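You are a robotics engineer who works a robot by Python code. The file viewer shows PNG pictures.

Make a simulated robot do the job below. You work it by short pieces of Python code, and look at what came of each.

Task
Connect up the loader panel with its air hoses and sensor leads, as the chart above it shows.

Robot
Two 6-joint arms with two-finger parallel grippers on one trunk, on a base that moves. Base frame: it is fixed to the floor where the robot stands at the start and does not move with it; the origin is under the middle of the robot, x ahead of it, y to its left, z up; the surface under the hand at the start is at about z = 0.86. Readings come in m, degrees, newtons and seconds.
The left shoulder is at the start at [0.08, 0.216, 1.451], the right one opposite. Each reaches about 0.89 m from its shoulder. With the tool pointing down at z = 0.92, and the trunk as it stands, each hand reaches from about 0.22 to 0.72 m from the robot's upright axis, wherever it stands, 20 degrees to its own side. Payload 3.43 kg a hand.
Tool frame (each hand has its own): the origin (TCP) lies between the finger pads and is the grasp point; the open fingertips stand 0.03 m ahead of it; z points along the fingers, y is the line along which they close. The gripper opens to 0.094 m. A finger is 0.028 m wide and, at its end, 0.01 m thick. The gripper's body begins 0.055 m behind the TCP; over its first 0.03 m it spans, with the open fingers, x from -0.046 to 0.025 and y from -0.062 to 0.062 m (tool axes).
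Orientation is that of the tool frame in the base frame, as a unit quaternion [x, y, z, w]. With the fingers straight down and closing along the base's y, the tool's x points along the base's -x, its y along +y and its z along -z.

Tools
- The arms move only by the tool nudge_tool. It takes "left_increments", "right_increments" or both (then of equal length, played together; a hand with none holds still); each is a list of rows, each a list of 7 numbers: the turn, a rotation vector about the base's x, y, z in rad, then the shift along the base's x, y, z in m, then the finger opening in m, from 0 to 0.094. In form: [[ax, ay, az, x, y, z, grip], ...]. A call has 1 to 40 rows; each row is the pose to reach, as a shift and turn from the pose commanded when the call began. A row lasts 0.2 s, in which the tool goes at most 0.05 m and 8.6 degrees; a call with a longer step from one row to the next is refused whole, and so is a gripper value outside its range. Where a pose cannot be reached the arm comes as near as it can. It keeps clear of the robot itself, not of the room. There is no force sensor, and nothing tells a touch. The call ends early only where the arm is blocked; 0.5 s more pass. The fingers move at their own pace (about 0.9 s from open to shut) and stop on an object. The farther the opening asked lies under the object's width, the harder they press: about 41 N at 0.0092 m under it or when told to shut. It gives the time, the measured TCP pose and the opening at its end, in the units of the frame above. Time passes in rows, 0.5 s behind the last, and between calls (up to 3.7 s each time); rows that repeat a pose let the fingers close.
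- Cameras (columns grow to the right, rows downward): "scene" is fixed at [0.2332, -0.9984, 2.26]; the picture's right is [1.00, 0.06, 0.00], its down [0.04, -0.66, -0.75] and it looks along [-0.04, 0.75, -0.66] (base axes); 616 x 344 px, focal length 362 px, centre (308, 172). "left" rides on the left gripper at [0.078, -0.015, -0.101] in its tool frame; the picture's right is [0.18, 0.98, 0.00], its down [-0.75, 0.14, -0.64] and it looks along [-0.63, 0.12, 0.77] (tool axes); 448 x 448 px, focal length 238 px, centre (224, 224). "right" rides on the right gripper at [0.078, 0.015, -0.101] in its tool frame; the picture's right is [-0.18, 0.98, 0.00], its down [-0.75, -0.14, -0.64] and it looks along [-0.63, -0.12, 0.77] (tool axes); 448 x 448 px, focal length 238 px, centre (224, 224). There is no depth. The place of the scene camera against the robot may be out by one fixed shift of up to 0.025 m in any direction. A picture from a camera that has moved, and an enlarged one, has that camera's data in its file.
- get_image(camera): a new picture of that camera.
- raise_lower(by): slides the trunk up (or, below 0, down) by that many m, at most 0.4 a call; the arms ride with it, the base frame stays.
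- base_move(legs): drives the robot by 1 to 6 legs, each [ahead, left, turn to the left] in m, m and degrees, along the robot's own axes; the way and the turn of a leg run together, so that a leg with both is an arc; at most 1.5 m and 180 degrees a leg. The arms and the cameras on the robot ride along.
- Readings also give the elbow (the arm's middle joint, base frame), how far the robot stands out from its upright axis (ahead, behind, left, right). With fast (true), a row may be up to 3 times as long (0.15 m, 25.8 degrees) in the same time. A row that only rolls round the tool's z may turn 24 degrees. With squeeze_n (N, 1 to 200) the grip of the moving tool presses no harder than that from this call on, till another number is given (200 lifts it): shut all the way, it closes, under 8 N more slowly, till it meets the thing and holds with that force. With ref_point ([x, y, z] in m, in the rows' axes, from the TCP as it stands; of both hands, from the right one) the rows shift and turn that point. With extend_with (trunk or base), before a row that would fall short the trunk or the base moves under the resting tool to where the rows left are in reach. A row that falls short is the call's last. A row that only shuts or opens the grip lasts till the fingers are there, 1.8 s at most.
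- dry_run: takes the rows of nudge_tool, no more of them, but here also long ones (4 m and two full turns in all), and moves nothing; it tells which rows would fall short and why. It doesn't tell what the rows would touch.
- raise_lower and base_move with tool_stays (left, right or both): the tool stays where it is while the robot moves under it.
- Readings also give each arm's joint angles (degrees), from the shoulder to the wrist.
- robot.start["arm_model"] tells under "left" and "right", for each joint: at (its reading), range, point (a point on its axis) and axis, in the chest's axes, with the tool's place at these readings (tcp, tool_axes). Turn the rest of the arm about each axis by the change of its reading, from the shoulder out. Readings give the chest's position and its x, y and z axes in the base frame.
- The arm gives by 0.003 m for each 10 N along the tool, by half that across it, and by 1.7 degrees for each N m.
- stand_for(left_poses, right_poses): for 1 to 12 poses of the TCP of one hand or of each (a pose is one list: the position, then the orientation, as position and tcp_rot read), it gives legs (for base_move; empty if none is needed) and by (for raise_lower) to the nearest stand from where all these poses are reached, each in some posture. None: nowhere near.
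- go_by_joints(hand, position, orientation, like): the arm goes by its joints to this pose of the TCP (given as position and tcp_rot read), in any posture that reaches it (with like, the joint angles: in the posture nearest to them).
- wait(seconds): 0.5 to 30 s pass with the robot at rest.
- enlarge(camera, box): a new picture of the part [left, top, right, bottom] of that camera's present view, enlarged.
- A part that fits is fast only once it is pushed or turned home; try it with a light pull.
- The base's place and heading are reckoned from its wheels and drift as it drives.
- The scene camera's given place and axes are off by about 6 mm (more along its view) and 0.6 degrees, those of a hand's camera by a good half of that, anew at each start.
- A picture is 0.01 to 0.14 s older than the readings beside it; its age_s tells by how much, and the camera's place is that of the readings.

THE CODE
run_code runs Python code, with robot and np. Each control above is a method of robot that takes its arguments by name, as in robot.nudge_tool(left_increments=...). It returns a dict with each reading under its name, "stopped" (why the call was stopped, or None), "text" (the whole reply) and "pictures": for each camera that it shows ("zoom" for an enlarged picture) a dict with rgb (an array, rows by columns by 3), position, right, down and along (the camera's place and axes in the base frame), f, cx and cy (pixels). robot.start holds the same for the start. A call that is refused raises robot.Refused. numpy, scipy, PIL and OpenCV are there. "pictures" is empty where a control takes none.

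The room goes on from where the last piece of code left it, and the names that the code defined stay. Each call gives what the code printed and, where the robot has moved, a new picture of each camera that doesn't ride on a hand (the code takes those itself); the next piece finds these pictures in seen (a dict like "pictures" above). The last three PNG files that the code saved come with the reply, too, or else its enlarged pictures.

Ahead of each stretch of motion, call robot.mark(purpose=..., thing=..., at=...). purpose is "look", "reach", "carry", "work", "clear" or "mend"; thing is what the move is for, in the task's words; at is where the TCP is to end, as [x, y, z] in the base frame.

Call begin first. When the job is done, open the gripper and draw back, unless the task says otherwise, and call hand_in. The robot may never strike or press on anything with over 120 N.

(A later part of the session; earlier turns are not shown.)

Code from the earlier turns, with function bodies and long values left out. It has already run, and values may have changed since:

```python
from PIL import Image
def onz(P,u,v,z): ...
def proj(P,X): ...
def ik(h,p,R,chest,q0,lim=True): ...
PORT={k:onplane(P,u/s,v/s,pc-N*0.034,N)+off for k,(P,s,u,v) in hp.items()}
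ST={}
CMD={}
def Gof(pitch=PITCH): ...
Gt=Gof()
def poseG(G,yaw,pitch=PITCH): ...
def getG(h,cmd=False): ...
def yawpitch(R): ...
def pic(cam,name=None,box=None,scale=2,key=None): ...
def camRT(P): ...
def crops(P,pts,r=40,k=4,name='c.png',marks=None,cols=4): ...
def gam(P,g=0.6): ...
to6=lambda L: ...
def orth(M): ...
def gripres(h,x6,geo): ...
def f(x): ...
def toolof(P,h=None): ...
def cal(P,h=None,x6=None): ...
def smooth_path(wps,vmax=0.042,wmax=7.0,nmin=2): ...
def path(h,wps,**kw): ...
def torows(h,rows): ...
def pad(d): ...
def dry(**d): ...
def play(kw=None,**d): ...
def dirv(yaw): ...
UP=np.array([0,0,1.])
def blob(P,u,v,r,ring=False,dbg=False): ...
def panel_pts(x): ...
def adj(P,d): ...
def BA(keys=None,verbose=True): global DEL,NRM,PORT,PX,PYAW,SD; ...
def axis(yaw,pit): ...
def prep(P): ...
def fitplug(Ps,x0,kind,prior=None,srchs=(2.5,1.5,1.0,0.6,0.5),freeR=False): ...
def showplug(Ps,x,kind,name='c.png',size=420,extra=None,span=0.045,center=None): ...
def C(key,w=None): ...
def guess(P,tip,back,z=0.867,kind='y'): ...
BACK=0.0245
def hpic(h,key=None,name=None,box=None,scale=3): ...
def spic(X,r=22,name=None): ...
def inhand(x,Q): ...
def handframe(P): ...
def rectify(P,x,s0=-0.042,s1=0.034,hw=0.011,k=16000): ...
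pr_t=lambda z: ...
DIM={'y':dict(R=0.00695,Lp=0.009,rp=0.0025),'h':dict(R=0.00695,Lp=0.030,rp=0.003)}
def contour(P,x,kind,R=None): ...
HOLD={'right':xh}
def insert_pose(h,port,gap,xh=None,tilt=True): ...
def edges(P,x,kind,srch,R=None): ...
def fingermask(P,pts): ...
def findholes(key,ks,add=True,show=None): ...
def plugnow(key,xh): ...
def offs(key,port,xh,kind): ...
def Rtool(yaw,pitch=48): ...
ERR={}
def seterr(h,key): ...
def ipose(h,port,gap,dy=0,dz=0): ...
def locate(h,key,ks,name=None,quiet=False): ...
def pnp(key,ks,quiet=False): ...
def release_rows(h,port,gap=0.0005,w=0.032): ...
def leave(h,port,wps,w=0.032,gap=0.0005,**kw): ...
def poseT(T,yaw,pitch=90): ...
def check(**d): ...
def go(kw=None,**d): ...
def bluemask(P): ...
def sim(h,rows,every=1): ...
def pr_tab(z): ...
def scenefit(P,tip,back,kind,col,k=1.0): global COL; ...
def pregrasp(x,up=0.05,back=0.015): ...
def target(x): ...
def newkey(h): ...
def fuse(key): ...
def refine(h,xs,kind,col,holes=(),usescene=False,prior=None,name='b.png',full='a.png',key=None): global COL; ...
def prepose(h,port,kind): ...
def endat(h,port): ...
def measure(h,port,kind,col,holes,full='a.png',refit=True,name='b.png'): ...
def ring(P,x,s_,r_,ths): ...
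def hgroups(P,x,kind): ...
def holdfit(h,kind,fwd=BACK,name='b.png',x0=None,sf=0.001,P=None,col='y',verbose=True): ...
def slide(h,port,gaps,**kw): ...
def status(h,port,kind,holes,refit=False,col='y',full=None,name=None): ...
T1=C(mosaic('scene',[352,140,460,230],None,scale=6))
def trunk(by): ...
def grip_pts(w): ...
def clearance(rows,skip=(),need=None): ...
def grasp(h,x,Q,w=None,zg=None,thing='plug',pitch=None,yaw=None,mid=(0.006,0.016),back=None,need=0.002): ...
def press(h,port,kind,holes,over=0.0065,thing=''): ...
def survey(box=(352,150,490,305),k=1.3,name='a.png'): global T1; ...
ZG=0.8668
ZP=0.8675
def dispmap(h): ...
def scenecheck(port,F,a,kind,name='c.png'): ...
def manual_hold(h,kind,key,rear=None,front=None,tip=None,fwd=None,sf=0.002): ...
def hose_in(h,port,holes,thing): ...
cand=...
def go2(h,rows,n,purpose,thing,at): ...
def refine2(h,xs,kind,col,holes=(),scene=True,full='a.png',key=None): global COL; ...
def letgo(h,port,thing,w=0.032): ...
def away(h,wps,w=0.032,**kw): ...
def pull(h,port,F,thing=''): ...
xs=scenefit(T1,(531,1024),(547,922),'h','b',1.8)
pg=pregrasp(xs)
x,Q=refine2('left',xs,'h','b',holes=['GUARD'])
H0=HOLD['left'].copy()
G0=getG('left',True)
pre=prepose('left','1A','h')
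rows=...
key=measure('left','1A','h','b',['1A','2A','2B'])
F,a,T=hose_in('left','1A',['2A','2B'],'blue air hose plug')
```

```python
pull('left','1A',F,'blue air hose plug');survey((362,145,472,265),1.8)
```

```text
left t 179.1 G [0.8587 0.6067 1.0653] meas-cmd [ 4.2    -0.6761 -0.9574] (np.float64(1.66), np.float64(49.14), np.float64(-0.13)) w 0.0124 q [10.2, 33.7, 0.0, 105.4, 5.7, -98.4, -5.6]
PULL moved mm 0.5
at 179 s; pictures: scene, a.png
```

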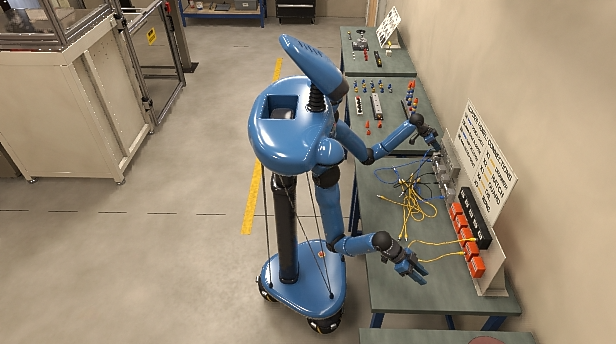

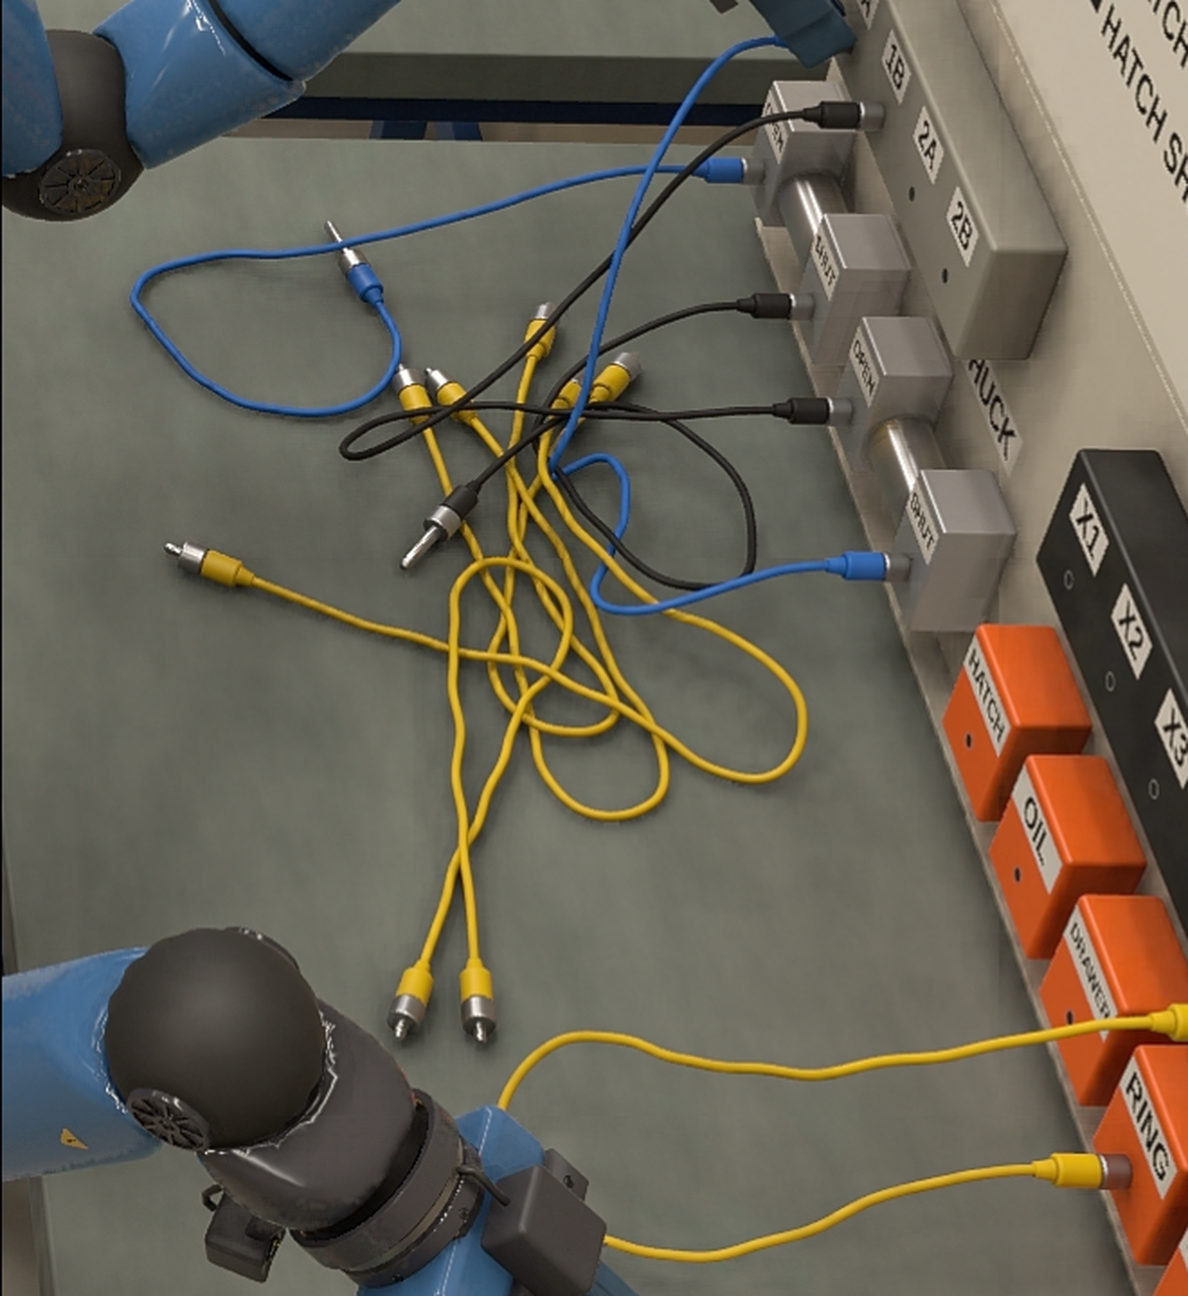

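```python
ch=np.array(ST['chest position'])
def mq(h,G,yaw,chest,pitch=48):
    p,R=poseG(G,yaw,pitch);q,e=ik(h,p,R,chest,[0,40,0,60,0,-60,0]);return (int(q[3]),int(q[5])) if e<1e-3 else -round(e*1000)
for k in ['HATCH','OIL','DRAWER','X1','X2','X3','X4','2A','2B']:
    print(k,{h:[mq(h,PORT[k]-NRM*0.017,PYAW,np.r_[ch[:2],z]) for z in(1.31,1.38,1.44)] for h in('left','right')})
for nm in ['H1b','Y2b','B2b']:
    xx=cand[nm];G=xx[:3]-dirv(xx[3])*BACK
    for dy in(0,12,20):
        print(nm,dy,{h:[mq(h,G,xx[3]-np.sign(xx[3])*dy,np.r_[ch[:2],z]) for z in(1.31,1.38,1.41,1.44)] for h in('left','right')})
Image.new('RGB',(8,8)).save('z.png')
```

```text
HATCH {'left': [(75, -73), (66, -63), (54, -53)], 'right': [(88, -75), (79, -63), (69, -53)]}
OIL {'left': [(60, -70), (48, -59), (26, -45)], 'right': [(92, -75), (84, -64), (74, -53)]}
DRAWER {'left': [(30, -60), -13, -35], 'right': [(93, -75), (85, -64), (75, -53)]}
X1 {'left': [(81, -89), (77, -81), (71, -73)], 'right': [(99, -94), (95, -84), (90, -75)]}
X2 {'left': [(69, -86), (65, -78), (59, -70)], 'right': [(101, -95), (98, -85), (93, -76)]}
X3 {'left': [(54, -80), (48, -72), (38, -63)], 'right': [(102, -95), (98, -85), (94, -76)]}
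X4 {'left': [(22, -67), -6, -18], 'right': [(101, -95), (98, -85), (93, -76)]}
2A {'left': [(105, -96), (101, -86), (96, -77)], 'right': [(64, -83), (59, -75), (52, -67)]}
2B {'left': [(102, -96), (99, -86), (94, -77)], 'right': [(76, -87), (72, -79), (66, -71)]}
H1b 0 {'left': [-53, -4, (44, -110), (31, -102)], 'right': [-65, -83, -92, -102]}
H1b 12 {'left': [-36, (61, -113), (54, -108), (45, -102)], 'right': [-61, -79, -88, -98]}
H1b 20 {'left': [-23, (67, -111), (60, -106), (52, -101)], 'right': [-56, -74, -83, -93]}
Y2b 0 {'left': [-140, -65, -53, -33], 'right': [-19, (68, -110), (62, -105), (54, -100)]}
Y2b 12 {'left': [-130, -75, -56, -33], 'right': [(87, -114), (76, -105), (70, -101), (63, -96)]}
Y2b 20 {'left': [-120, -78, -56, -31], 'right': [(92, -110), (81, -101), (75, -97), (69, -93)]}
B2b 0 {'left': [-24, (81, -112), (75, -108), (68, -103)], 'right': [(41, -75), -7, -19, -32]}
B2b 12 {'left': [-1, (87, -106), (82, -102), (76, -98)], 'right': [(55, -72), (36, -60), (12, -49), -14]}
B2b 20 {'left': [(102, -111), (91, -102), (86, -98), (80, -94)], 'right': [(61, -69), (45, -58), (34, -51), -3]}
at 179 s; pictures: z.png
```

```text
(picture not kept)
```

```python
xs=scenefit(T1,(483,1042),(477,969),'y','y',1.8);pg=pregrasp(xs)
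play(left=letgo('left','1A','blue air hose plug'))
rows=away('left',[(*poseG([0.78,0.54,1.13],-8,40),0.03),(*poseG([0.71,0.33,1.04],-60,38),0.028),(*poseG(pg[0]+pg[1]@Gt+[0.004,0.015,0.03],xs[3]+3,46),0.026),(*pg,0.026)])
check(left=rows);robot.mark(purpose='reach',thing='sensor lead plug',at=target(xs))
r=play(left=rows)
x,Q=refine2('left',xs,'y','y',holes=['GUARD'])
```

```text
scene fit [  0.6639   0.1284   0.8675 -94.5928   0.    ] [  0.6626   0.1263   0.8675 -94.8222  -0.0816   0.0069]
left t 180.2 G [0.8578 0.609  1.0675] meas-cmd [0.3004 1.4821 1.2426] (np.float64(1.81), np.float64(49.14), np.float64(-0.06)) w 0.0322 q [10.3, 34.0, 0.0, 105.0, 5.8, -98.5, -5.7]
left t 184.3 G [0.6675 0.1675 0.9159] meas-cmd [ 1.5349  1.8005 -0.8954] (np.float64(-95.09), np.float64(48.2), np.float64(-0.14)) w 0.026 q [-25.9, 22.7, 0.0, 92.8, 39.0, -96.4, -58.0]
tcp-cam [0.2 1.6 0.4]
holes used 1 [-1.3 -1.   2.3  2.1  1.2  1.7]
L031 hand fit [  0.6627   0.1259   0.868  -94.8256  -0.7547   0.0069] moved [ 0.1 -0.4  0.6]
joint fit [  0.6628   0.1259   0.868  -94.4519  -1.3726   0.007 ]
at 184 s; pictures: scene, a.png, b.png
```

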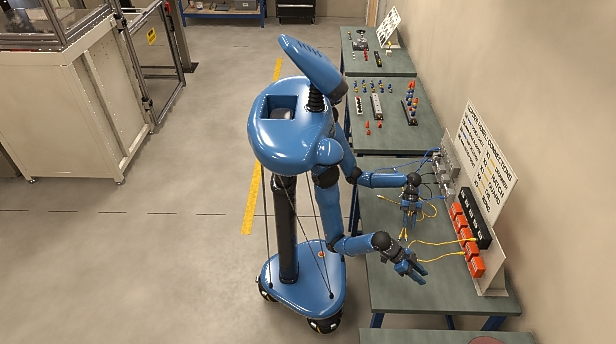

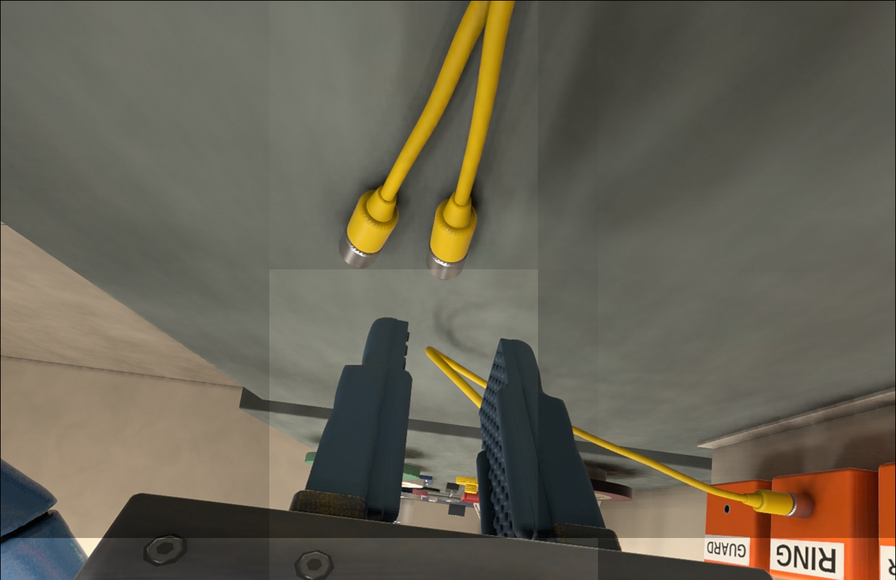

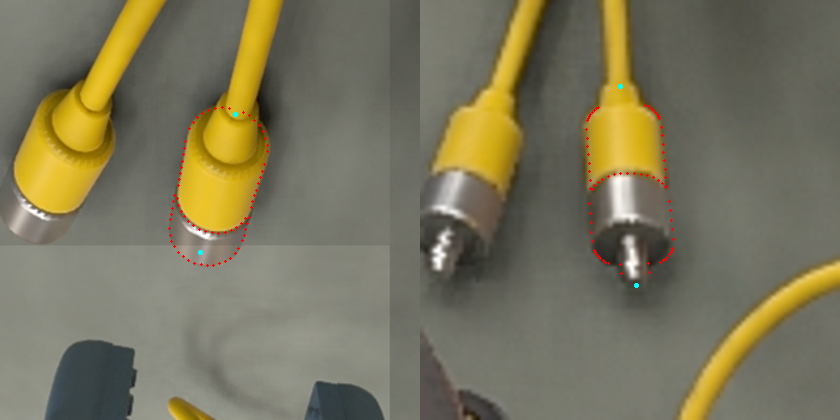

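```python
x[:3]+=np.cross(UP,dirv(x[3]))*0.001
r=grasp('left',x,Q,w=0.024,thing='sensor lead plug',back=0.025)
HOLD['left'],_=holdfit('left','y',col='y',fwd=0.025,name='d.png');H0=HOLD['left'].copy()
G0=getG('left',True);pre=prepose('left','OIL','y')
rows=path('left',[poseG(G0+[0.012,0.004,0.04],-84),poseG([0.765,0.165,0.94],-28),poseG([0.82,0.169,0.93],-2),pre],vmax=0.038)
clearance(rows,need=0.01)
robot.mark(purpose='carry',thing='sensor lead plug to OIL',at=endat('left','OIL'))
r=go(left=rows)
key=measure('left','OIL','y','y',['OIL','HATCH','DRAWER'])
F,a,T=offs(key,'OIL',HOLD['left'],'y');scenecheck('OIL',F,a,'y')
```

```text
clearance (0.1449, 'CS', 0, array([ 0.1  ,  0.033, -0.125]))
left t 185.9 G [0.6615 0.154  0.8745] meas-cmd [-1.7485  4.2122  8.1114] (np.float64(-94.35), np.float64(47.96), np.float64(0.2)) w 0.0112 q [-27.7, 20.8, 0.0, 87.4, 38.0, -88.9, -60.9]
in hand [24.85  0.22  0.13] [-0.    1.01] score 4.6 of 14
clearance (0.0293, 'OILblk', 15, array([-0.014 , -0.0165,  0.0295]))
left t 189.5 G [0.8466 0.1677 0.9269] meas-cmd [-0.1804 -0.131   1.1208] (np.float64(1.88), np.float64(49.25), np.float64(-0.21)) w 0.0113 q [-38.3, 39.5, 0.0, 66.4, -25.9, -74.1, 40.2]
  OIL [671.5 606.7] size [5.6 5.8] ok
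  HATCH [955.2 651.5] size [6.7 6.6] ok
  DRAWER [355.8 556.6] size [6.6 6.8] ok
 del [ 0.2 -0.4 -0.1  0.3 -0.4  1. ] res 0.25
in hand [24.07  0.39  1.8 ] [0.07 4.41] score 5.4 of 15
collar [-26.16  -5.9   -2.35] tip [-17.17  -5.85  -1.85] axis deg [0.3  3.15]
err [-0.4095 -0.1792  1.069 ] [-0.1276  0.2406  0.2273]
collar [-26.16  -5.9   -2.35] tip [-17.17  -5.85  -1.85] axis deg [0.3  3.15]
tip drawn at 381 267
at 189 s; pictures: scene, b.png, a.png, c.png
```

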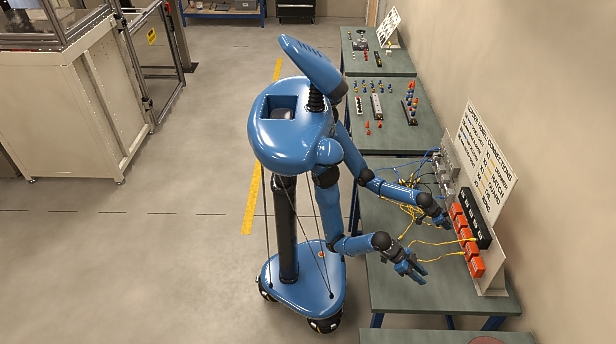

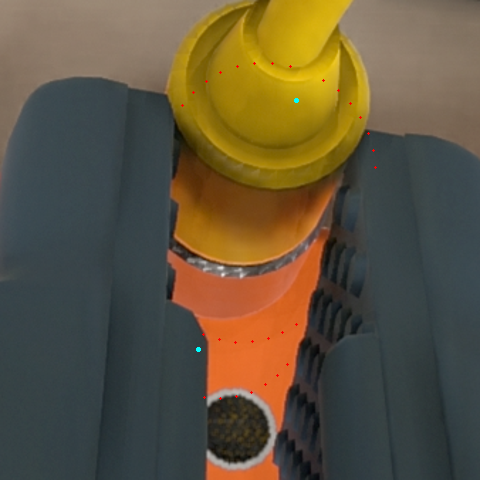

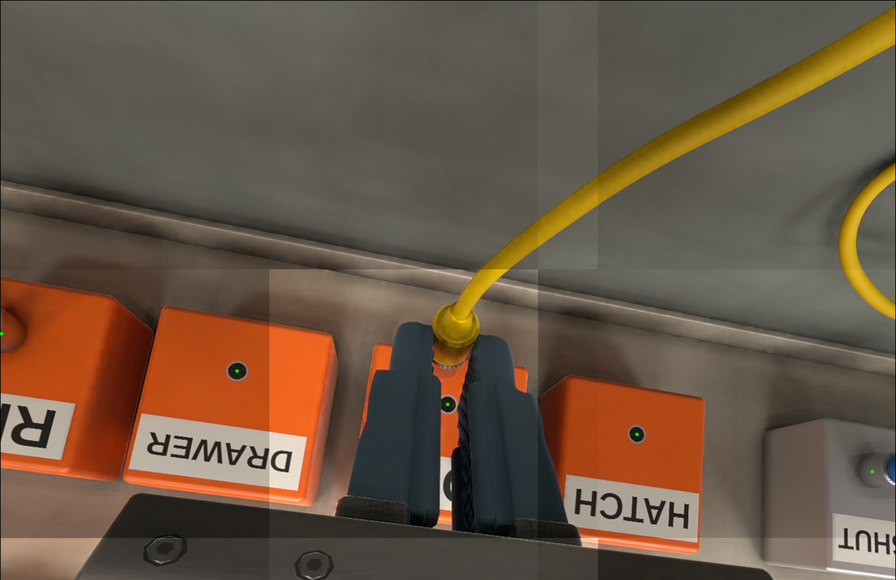

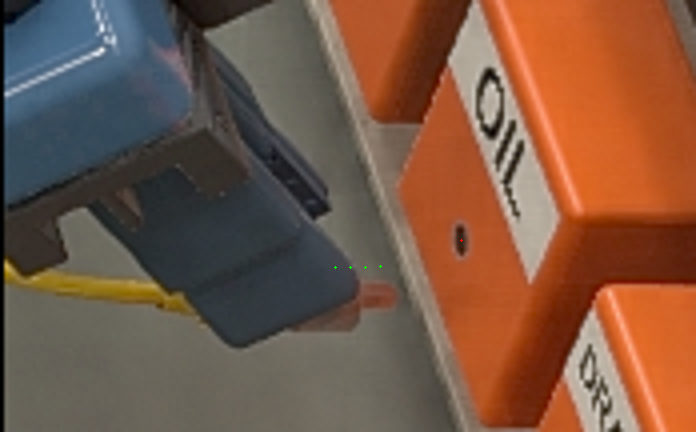

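```python
HOLD['left']=np.array([0.028,0,-0.006,0,3.])
xh=manual_hold('left','y',key,rear=(269,92),front=318,tip=(397,295),fwd=0.028,sf=0.004);F,a,T=offs(key,'OIL',HOLD['left'],'y')
survey((380,205,462,262),2.4)
```

```text
in hand [29.86  0.24 -6.41] [0.13 2.08] res [ 0.5  0.4  0.3  0.3  0.1 -0.1  0.5 -0.3  0.7]
collar [-20.55  -6.05 -10.69] tip [-11.55  -5.99 -10.56] axis deg [0.36 0.82]
at 189 s; pictures: a.png
```

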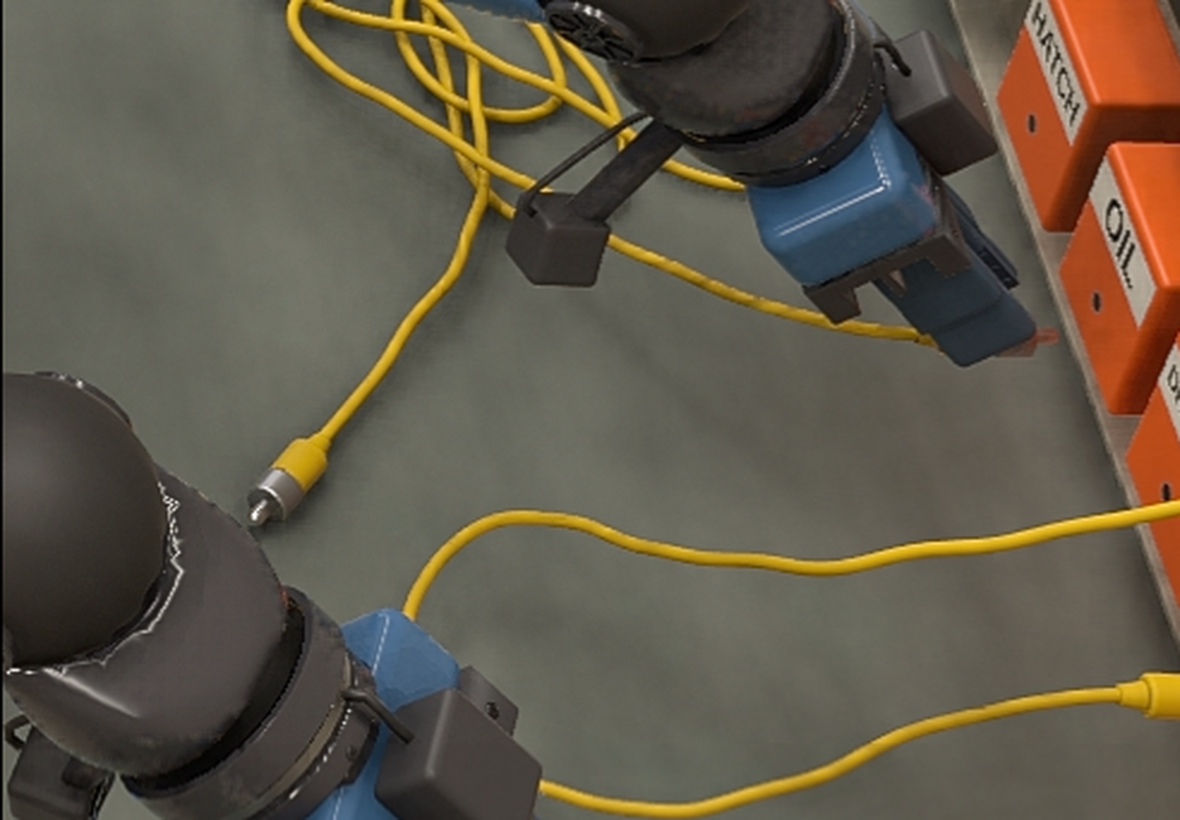

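```python
G0=getG('left',True);Gd=np.array([0.828,0.168,0.8745])-ERR['left'][0]*[0,0,1]
tp=poseG(Gd,0,49.5)
rows=path('left',[tp],vmax=0.025)+[(*tp,0.024)]
robot.mark(purpose='mend',thing='sensor lead plug, set down to regrip',at=list(map(float,tp[0])))
r=go(left=rows)
xs=np.r_[Gd[0]+0.03,Gd[1],ZP,0,0]
x,Q=refine2('left',xs,'y','y',holes=['HATCH','DRAWER'])
```

```text
left t 190.9 G [0.8285 0.1682 0.873 ] meas-cmd [ 0.5404  0.2015 -0.4615] (np.float64(-0.22), np.float64(49.65), np.float64(0.08)) w 0.0244 q [-39.0, 35.2, 0.0, 64.7, -25.8, -68.4, 41.4]
tcp-cam [-0.8  0.3  0.8]
holes used 0 [0. 0. 0. 0. 0. 0.]
L033 hand fit [ 0.8549  0.1705  0.8679 12.0856  3.2911  0.007 ] moved [-3.1  2.5  0.4]
joint fit [ 0.8567  0.17    0.8672 10.3208  3.1888  0.0069]
at 191 s; pictures: scene, a.png, b.png
```

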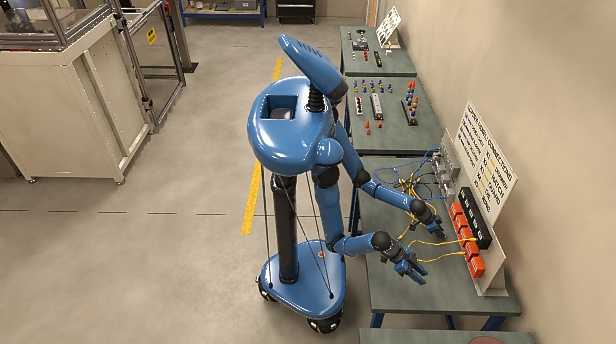

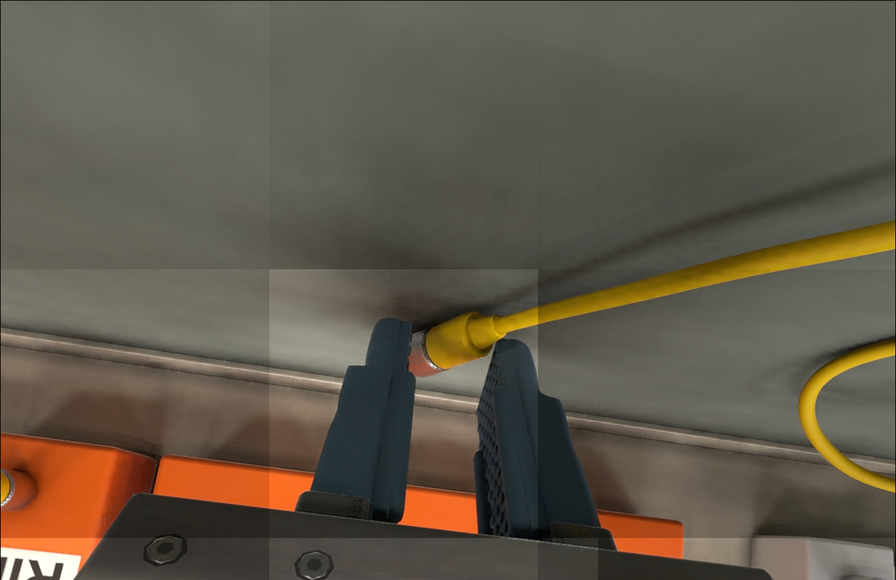

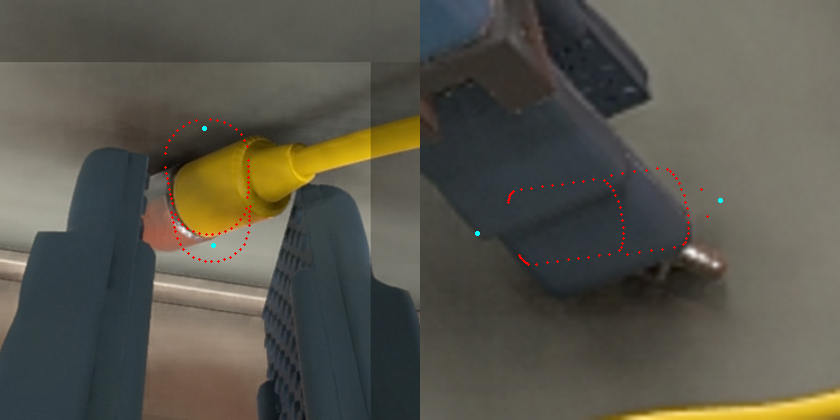

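```python
Q=C('L033');Sx=spic(xs[:3],r=12);COL='y'
# key points: relief end in the hand picture, pin tip in the scene
rel=onz(Q,500*1.5,326*1.5,0.869);print(rel)
c=proj(Sx,x[:3]-axis(x[3],x[4])*0.008);Cc=x[:3]-axis(x[3],x[4])*0.008;mm=Sx['f']/((Cc-Sx['position'])@Sx['along']);r_=int(0.04*mm);k_=420/(2*r_)
tip=onz(Sx,int(c[0])-r_+(727-420)/k_,int(c[1])-r_+268/k_,0.8675);print(tip,np.linalg.norm(tip-rel))
d=tip-rel;yw=np.degrees(np.arctan2(d[1],d[0]));x0=np.r_[tip-dirv(yw)*0.009,yw,-2];print(x0)
x=fitplug([Q],x0,'y',prior=lambda z:np.array([(z[2]-ZP)/0.0008,z[4]/3,*((z[:2]+dirv(z[3])[:2]*0.009-tip[:2])/0.001)]),srchs=(2,1.5,1,0.6));print(x)
showplug([Q,Sx],x,'y','b.png',span=0.04)
```

```text
[0.8165 0.1787 0.869 ]
[0.8633 0.1557 0.8675] 0.05215957444199701
[  0.8552   0.1597   0.8675 -26.1227  -2.    ]
[  0.855    0.1594   0.8669 -30.9802   0.9922   0.007 ]
at 191 s; pictures: b.png
```

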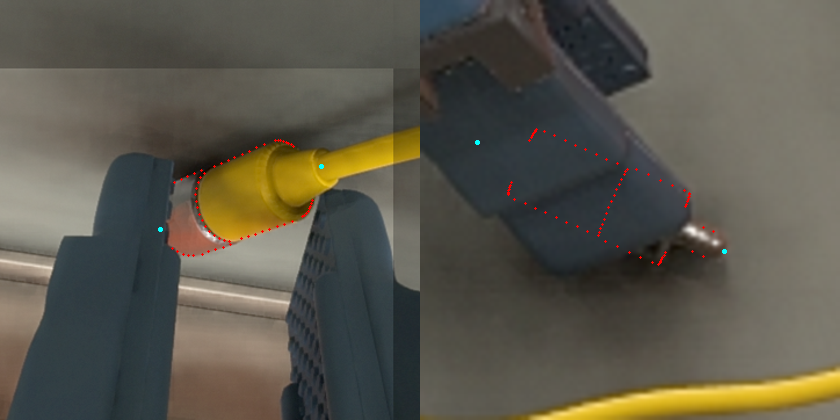

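```python
G=x[:3]-dirv(x[3])*0.025;G[2]=0.879
rows=path('left',[(*poseG(G,x[3]),0.032)]);clearance(rows,need=0.005)
r=go(left=rows);xs=x.copy()
x,Q=refine2('left',xs,'y','y')
```

```text
clearance (0.037, 'OILblk', 5, array([-0.014 ,  0.026 ,  0.0295]))
left t 192.5 G [0.8341 0.173  0.8787] meas-cmd [ 0.5904  0.6635 -0.2924] (np.float64(-31.03), np.float64(48.18), np.float64(0.06)) w 0.0314 q [-30.9, 30.0, 0.0, 73.9, 0.1, -62.1, -0.3]
tcp-cam [-0.1  0.8 -0.4]
L034 hand fit [  0.8549   0.1583   0.8672 -32.1733   0.7251   0.007 ] moved [-0.1 -1.2  0.2]
joint fit [  0.854    0.1587   0.8675 -32.0948   0.3899   0.0069]
at 192 s; pictures: scene, a.png, b.png
```

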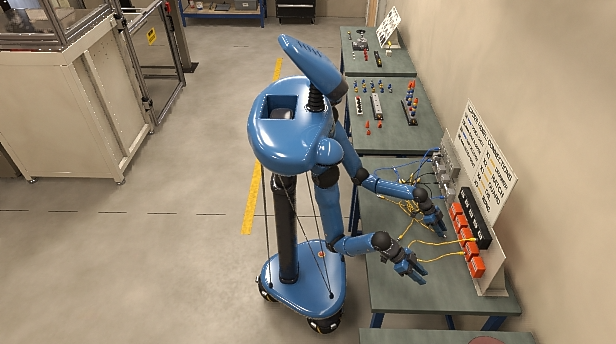

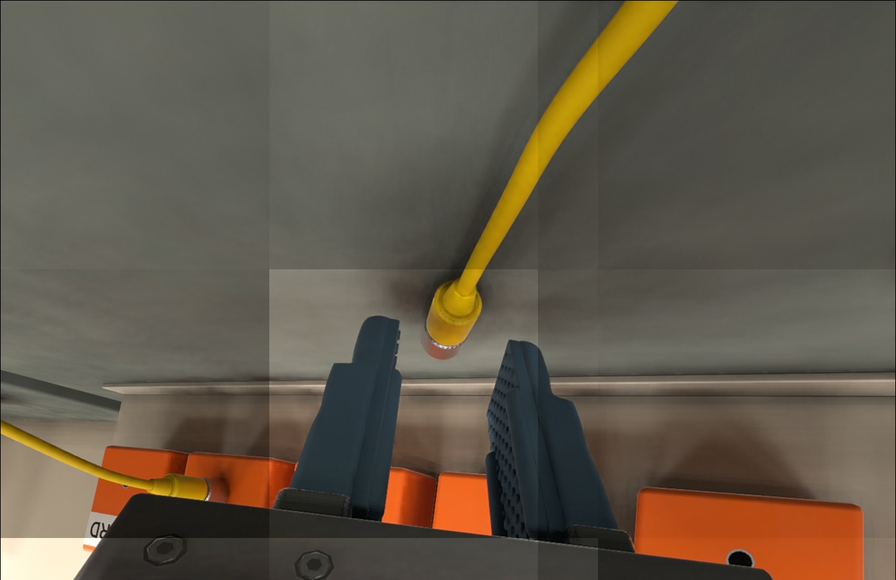

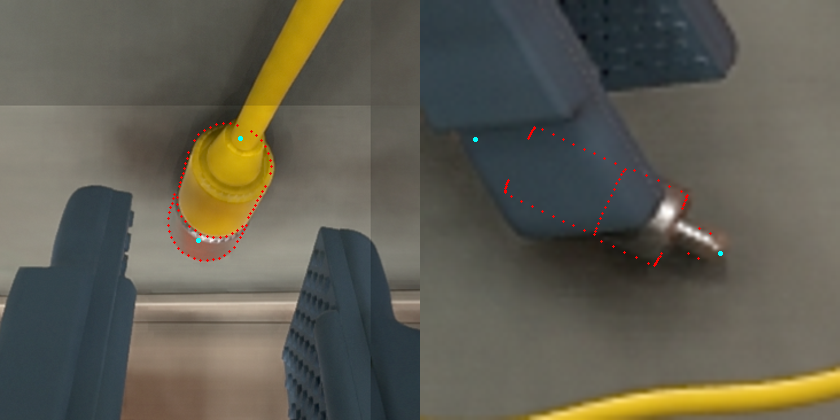

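```python
def gripok(h,kind,col,fwd=0.025):
    dz=getG(h)[2]-ZG
    HOLD[h],_=holdfit(h,kind,col=col,fwd=fwd,name='d.png')
    if dz>0.0035 or not 0.0115<ST[h+'_width']<0.0138: raise RuntimeError('grip doubtful: dz %.4f'%dz)
    return HOLD[h].copy()
r=grasp('left',x,Q,w=0.030,thing='sensor lead plug',back=0.025,mid=(0.0,0.005))
H0=gripok('left','y','y')
G0=getG('left',True);pre=prepose('left','OIL','y')
rows=path('left',[poseG(G0+[-0.002,0,0.035],-18),pre],vmax=0.038)
clearance(rows,need=0.01)
robot.mark(purpose='carry',thing='sensor lead plug to OIL',at=endat('left','OIL'))
r=go(left=rows)
key=measure('left','OIL','y','y',['OIL','HATCH','DRAWER'])
F,a,T=offs(key,'OIL',HOLD['left'],'y');scenecheck('OIL',F,a,'y')
```

```text
clearance (0.0427, 'OILblk', 0, array([-0.014 ,  0.033 ,  0.0096]))
left t 194.0 G [0.8337 0.1725 0.8665] meas-cmd [ 1.3263  0.7159 -0.3535] (np.float64(-32.04), np.float64(48.21), np.float64(0.06)) w 0.0123 q [-30.7, 29.7, 0.0, 72.3, 1.1, -60.2, -1.6]
in hand [25.25  0.    0.66] [-0.15  0.64] score 11.9 of 15
clearance (0.0298, 'OILblk', 6, array([-0.014 , -0.0165,  0.0295]))
left t 195.8 G [0.8474 0.1695 0.9246] meas-cmd [ 1.0095  1.5068 -0.4953] (np.float64(1.85), np.float64(48.63), np.float64(0.04)) w 0.0123 q [-38.4, 39.0, 0.0, 66.8, -26.3, -73.7, 40.2]
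  OIL [668.7 609.3] size [5.7 5.7] ok
  HATCH [951.9 653.3] size [6.6 6.6] ok
  DRAWER [353.2 560. ] size [6.6 6.8] ok
 del [-1.  -0.3  0.6 -0.6 -0.3  0.9] res 0.98
in hand [25.46  0.06  0.55] [-0.09  0.46] score 10.9 of 15
collar [-25.32  -5.47  -4.56] tip [-16.32  -5.47  -4.59] axis deg [-0.02 -0.21]
err [-0.5369  0.4622  0.5744] [-0.0093  0.0403 -0.0047]
collar [-25.32  -5.47  -4.56] tip [-16.32  -5.47  -4.59] axis deg [-0.02 -0.21]
tip drawn at 381 274
at 196 s; pictures: scene, b.png, a.png, c.png
```

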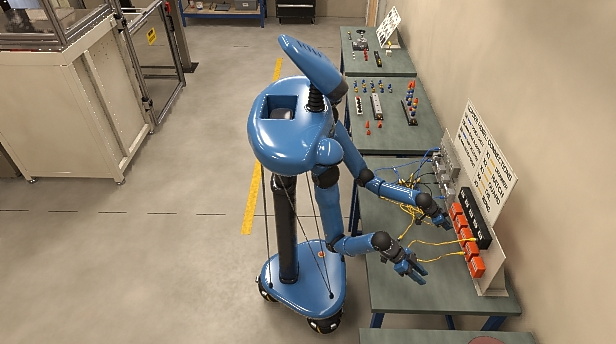

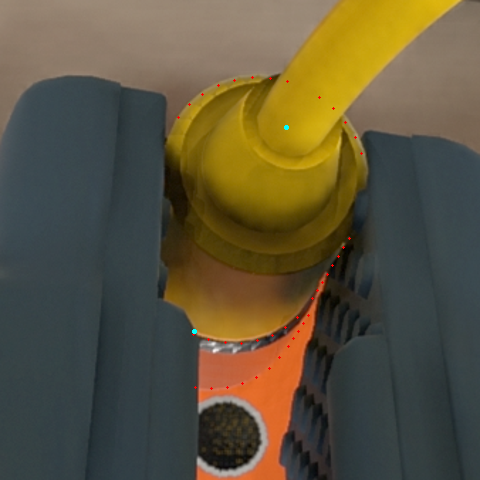

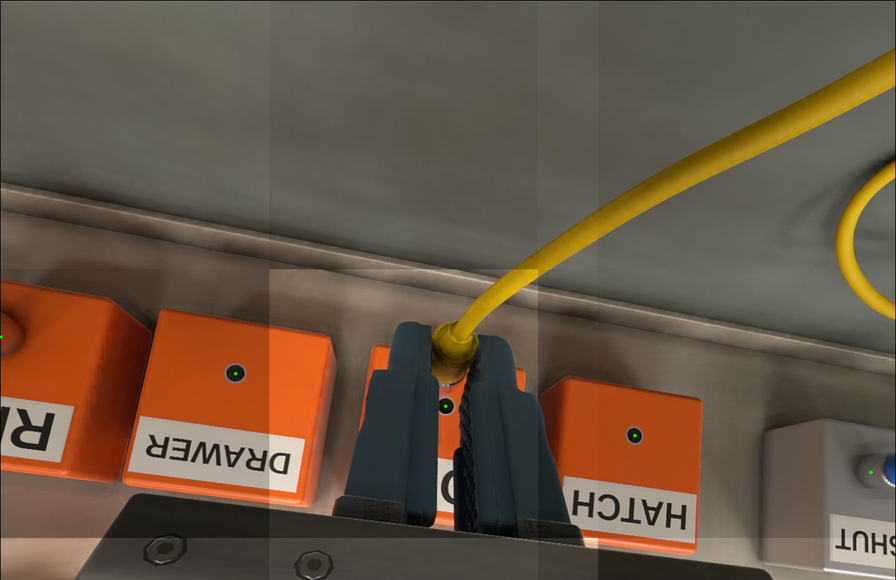

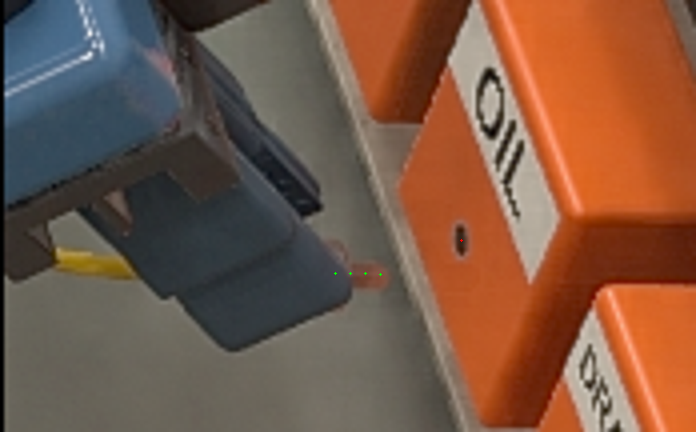

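```python
DIM['y']['Lp']=0.0097
manual_hold('left','y',key,rear=(267,174),front=388,tip=(388,276),fwd=0.0255);F,a,T=offs(key,'OIL',HOLD['left'],'y')
F,a,T=press('left','OIL','y',['HATCH','DRAWER'],thing='sensor lead plug');scenecheck('OIL',F,a,'y')
if (F-PORT['OIL'])@NRM>-0.0015: pull('left','OIL',F,'sensor lead plug');survey((362,160,472,280),1.6)
```

```text
in hand [26.53  0.23  0.12] [-0.18  0.89] res [ 0.5  0.6 -0.5  0.1 -0.4  0.  -0.4 -0.2 -0.7]
collar [-24.25  -5.29  -4.99] tip [-14.55  -5.31  -4.96] axis deg [-0.12  0.21]
left t 197.6 G [0.8702 0.1747 0.9302] meas-cmd [-6.708   0.4529  0.0182] (np.float64(2.04), np.float64(49.86), np.float64(0.23)) w 0.0123 q [-36.2, 43.6, 0.0, 59.7, -24.8, -71.7, 39.2]
collar [ 0.25  0.52 -0.31] tip [ 9.95  0.53 -0.5 ] axis deg [ 0.06 -1.15]
err [-6.781   0.7105  0.8017] [0.1131 1.1989 0.151 ]
 give mm [-6.2  0.2  0.2]
tip drawn at 510 241
left t 198.3 G [0.8701 0.1749 0.9298] meas-cmd [ 2.4072  0.8968 -0.3855] (np.float64(2.0), np.float64(49.25), np.float64(0.11)) w 0.0123 q [-36.5, 42.4, 0.0, 61.8, -25.2, -71.9, 39.2]
PULL moved mm -0.12
at 198 s; pictures: scene, c.png, a.png
```

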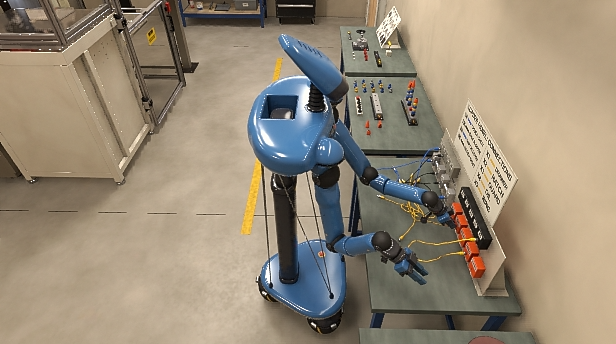

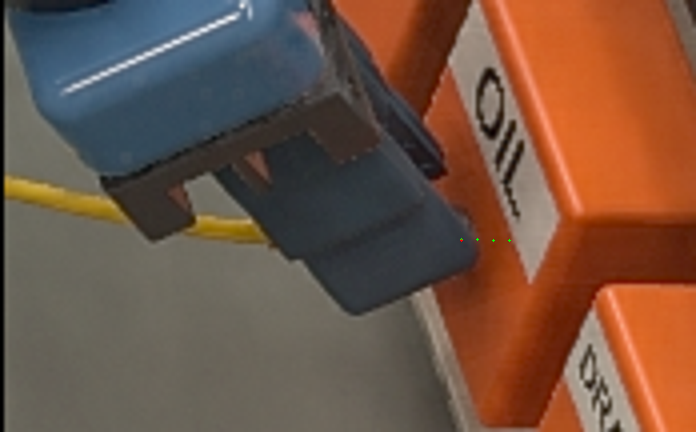

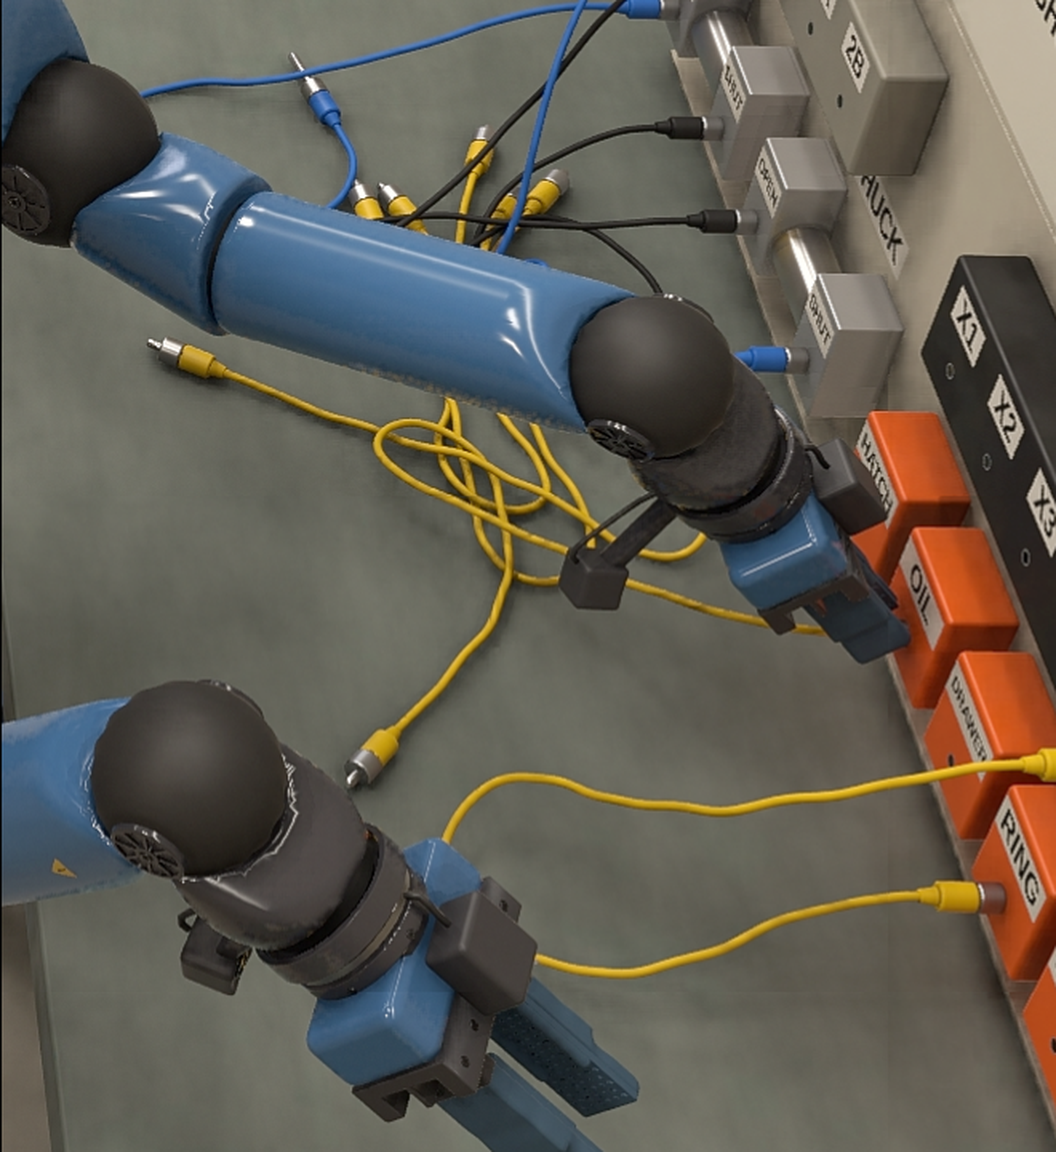

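```python
xs=scenefit(T1,(348,785),(390,735),'y','y',1.6)
G=xs[:3]-dirv(xs[3])*BACK;ch=np.array(ST['chest position'])
for yw in(xs[3],xs[3]+6,xs[3]+12): print(yw,[mq('left',G+UP*u_+dirv(yw)*-b_,yw,ch,p_) for u_,b_,p_ in((0,0,48),(0.05,0.01,48),(0.05,0.01,42))])
```

```text
scene fit [   0.6284    0.1225    0.8675 -127.5321    0.    ] [   0.6271    0.1204    0.8675 -128.0884   -1.2258    0.007 ]
-128.08843146916448 [(67, -103), (73, -110), (70, -108)]
-122.08843146916448 [(72, -101), (78, -107), (76, -106)]
-116.08843146916448 [(76, -98), (83, -105), (81, -103)]
at 198 s; pictures: none, as the robot has not moved
```

```python
pg=pregrasp(xs,back=0.01)
play(left=letgo('left','OIL','sensor lead plug'))
rows=away('left',[(*poseG([0.75,0.17,0.99],-50,45),0.032),(*poseG(pg[0]+pg[1]@Gt+[0.015,0.008,0.022],xs[3]+10,45),0.032),(*pg,0.032)])
check(left=rows);robot.mark(purpose='reach',thing='sensor lead plug (other end)',at=target(xs))
r=play(left=rows)
x,Q=refine2('left',xs,'y','y')
```

```text
left t 199.5 G [0.8705 0.1739 0.9287] meas-cmd [-0.1903 -0.1522 -1.4859] (np.float64(1.96), np.float64(49.25), np.float64(0.01)) w 0.0327 q [-36.4, 42.7, 0.0, 61.1, -25.3, -71.5, 39.3]
left t 204.3 G [0.6482 0.1468 0.9155] meas-cmd [-0.1707 -0.7693 -1.2581] (np.float64(-128.02), np.float64(48.58), np.float64(-0.0)) w 0.0327 q [-28.1, 34.6, 0.0, 72.9, 43.9, -109.8, -85.5]
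tcp-cam [ 0.2 -0.2  0.4]
L037 hand fit [   0.6248    0.1202    0.8674 -128.2902   -1.5758    0.007 ] moved [-2.3 -0.2 -0.1]
joint fit [   0.6253    0.1204    0.8675 -128.1469   -1.7213    0.0069]
at 204 s; pictures: scene, a.png, b.png
```

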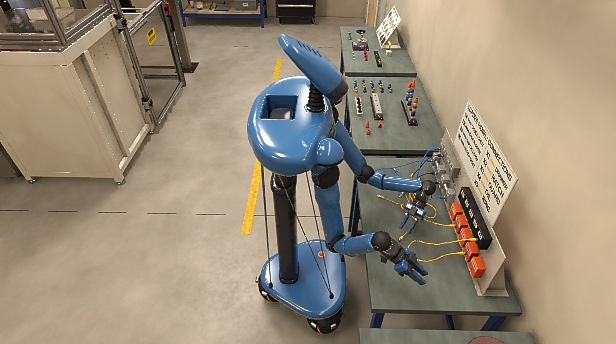

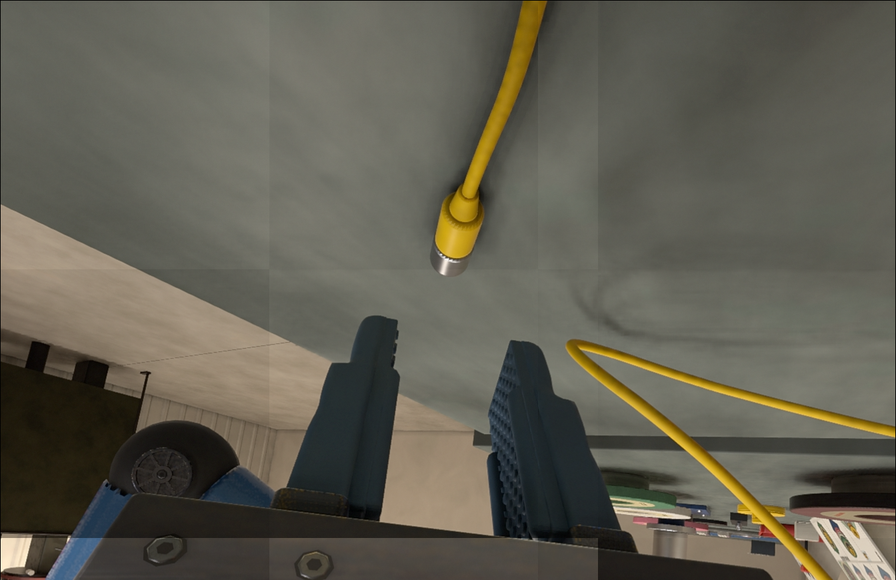

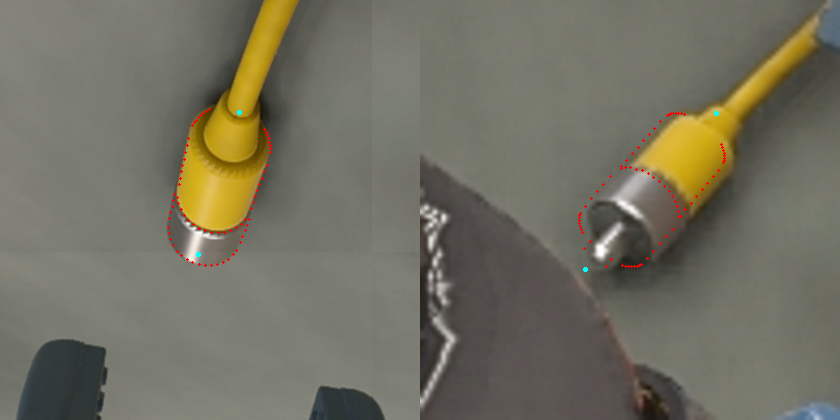

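```python
r=grasp('left',x,Q,w=0.032,thing='sensor lead plug',back=0.025)
H0=gripok('left','y','y')
G0=getG('left',True);pre=prepose('left','X4','y')
rows=path('left',[poseG(G0+[0.012,0.004,0.05],-114,46),poseG([0.72,0.095,1.01],-45,44),poseG([0.80,0.05,1.06],-4,45),pre],vmax=0.038)
clearance(rows,need=0.01)
robot.mark(purpose='carry',thing='sensor lead plug to X4',at=endat('left','X4'))
r=go(left=rows)
key=measure('left','X4','y','y',['X4','X3','X2','DRAWER','GUARD'])
F,a,T=offs(key,'X4',HOLD['left'],'y');scenecheck('X4',F,a,'y')
```

```text
clearance (0.1085, 'OIL', 2, array([ 0.025,  0.058, -0.12 ]))
left t 206.3 G [0.6392 0.1416 0.8666] meas-cmd [-1.7397  1.0994 -1.1858] (np.float64(-128.24), np.float64(48.12), np.float64(-0.13)) w 0.0124 q [-29.0, 32.7, 0.0, 67.3, 42.6, -103.8, -90.1]
in hand [24.17 -0.2   0.78] [-0.32 -0.15] score 10.7 of 15
clearance (0.0267, 'X5', 20, array([-0.014 , -0.0245,  0.0096]))
left t 211.0 G [0.8516 0.0404 1.0598] meas-cmd [0.7286 0.069  0.2565] (np.float64(1.81), np.float64(48.16), np.float64(-0.08)) w 0.0124 q [-46.9, 65.8, 0.0, 38.4, -31.0, -75.8, 48.8]
  X4 [670.8 605.9] size [7.8 8. ] ok
  X3 [887.1 640.1] size [8.  7.9] ok
  X2 [1087.7  671.7] size [8.1 7.9] ok
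  DRAWER [885.5 191.9] size [6.5 6.8] ok
  GUARD [324.8  56.5] size [6.5 6.8] ok
 del [ 0.1 -0.2  1.5  0.4 -1.4  0.3] res 1.17
in hand [24.58 -0.1   0.36] [-0.23 -0.49] score 11.0 of 15
collar [-24.76  -5.98  -4.32] tip [-15.06  -5.98  -4.44] axis deg [-0.02 -0.68]
err [ 0.5373 -0.0879  1.2537] [-0.1009  0.3415  0.0443]
collar [-24.76  -5.98  -4.32] tip [-15.06  -5.98  -4.44] axis deg [-0.02 -0.68]
tip drawn at 376 270
at 211 s; pictures: scene, b.png, a.png, c.png
```

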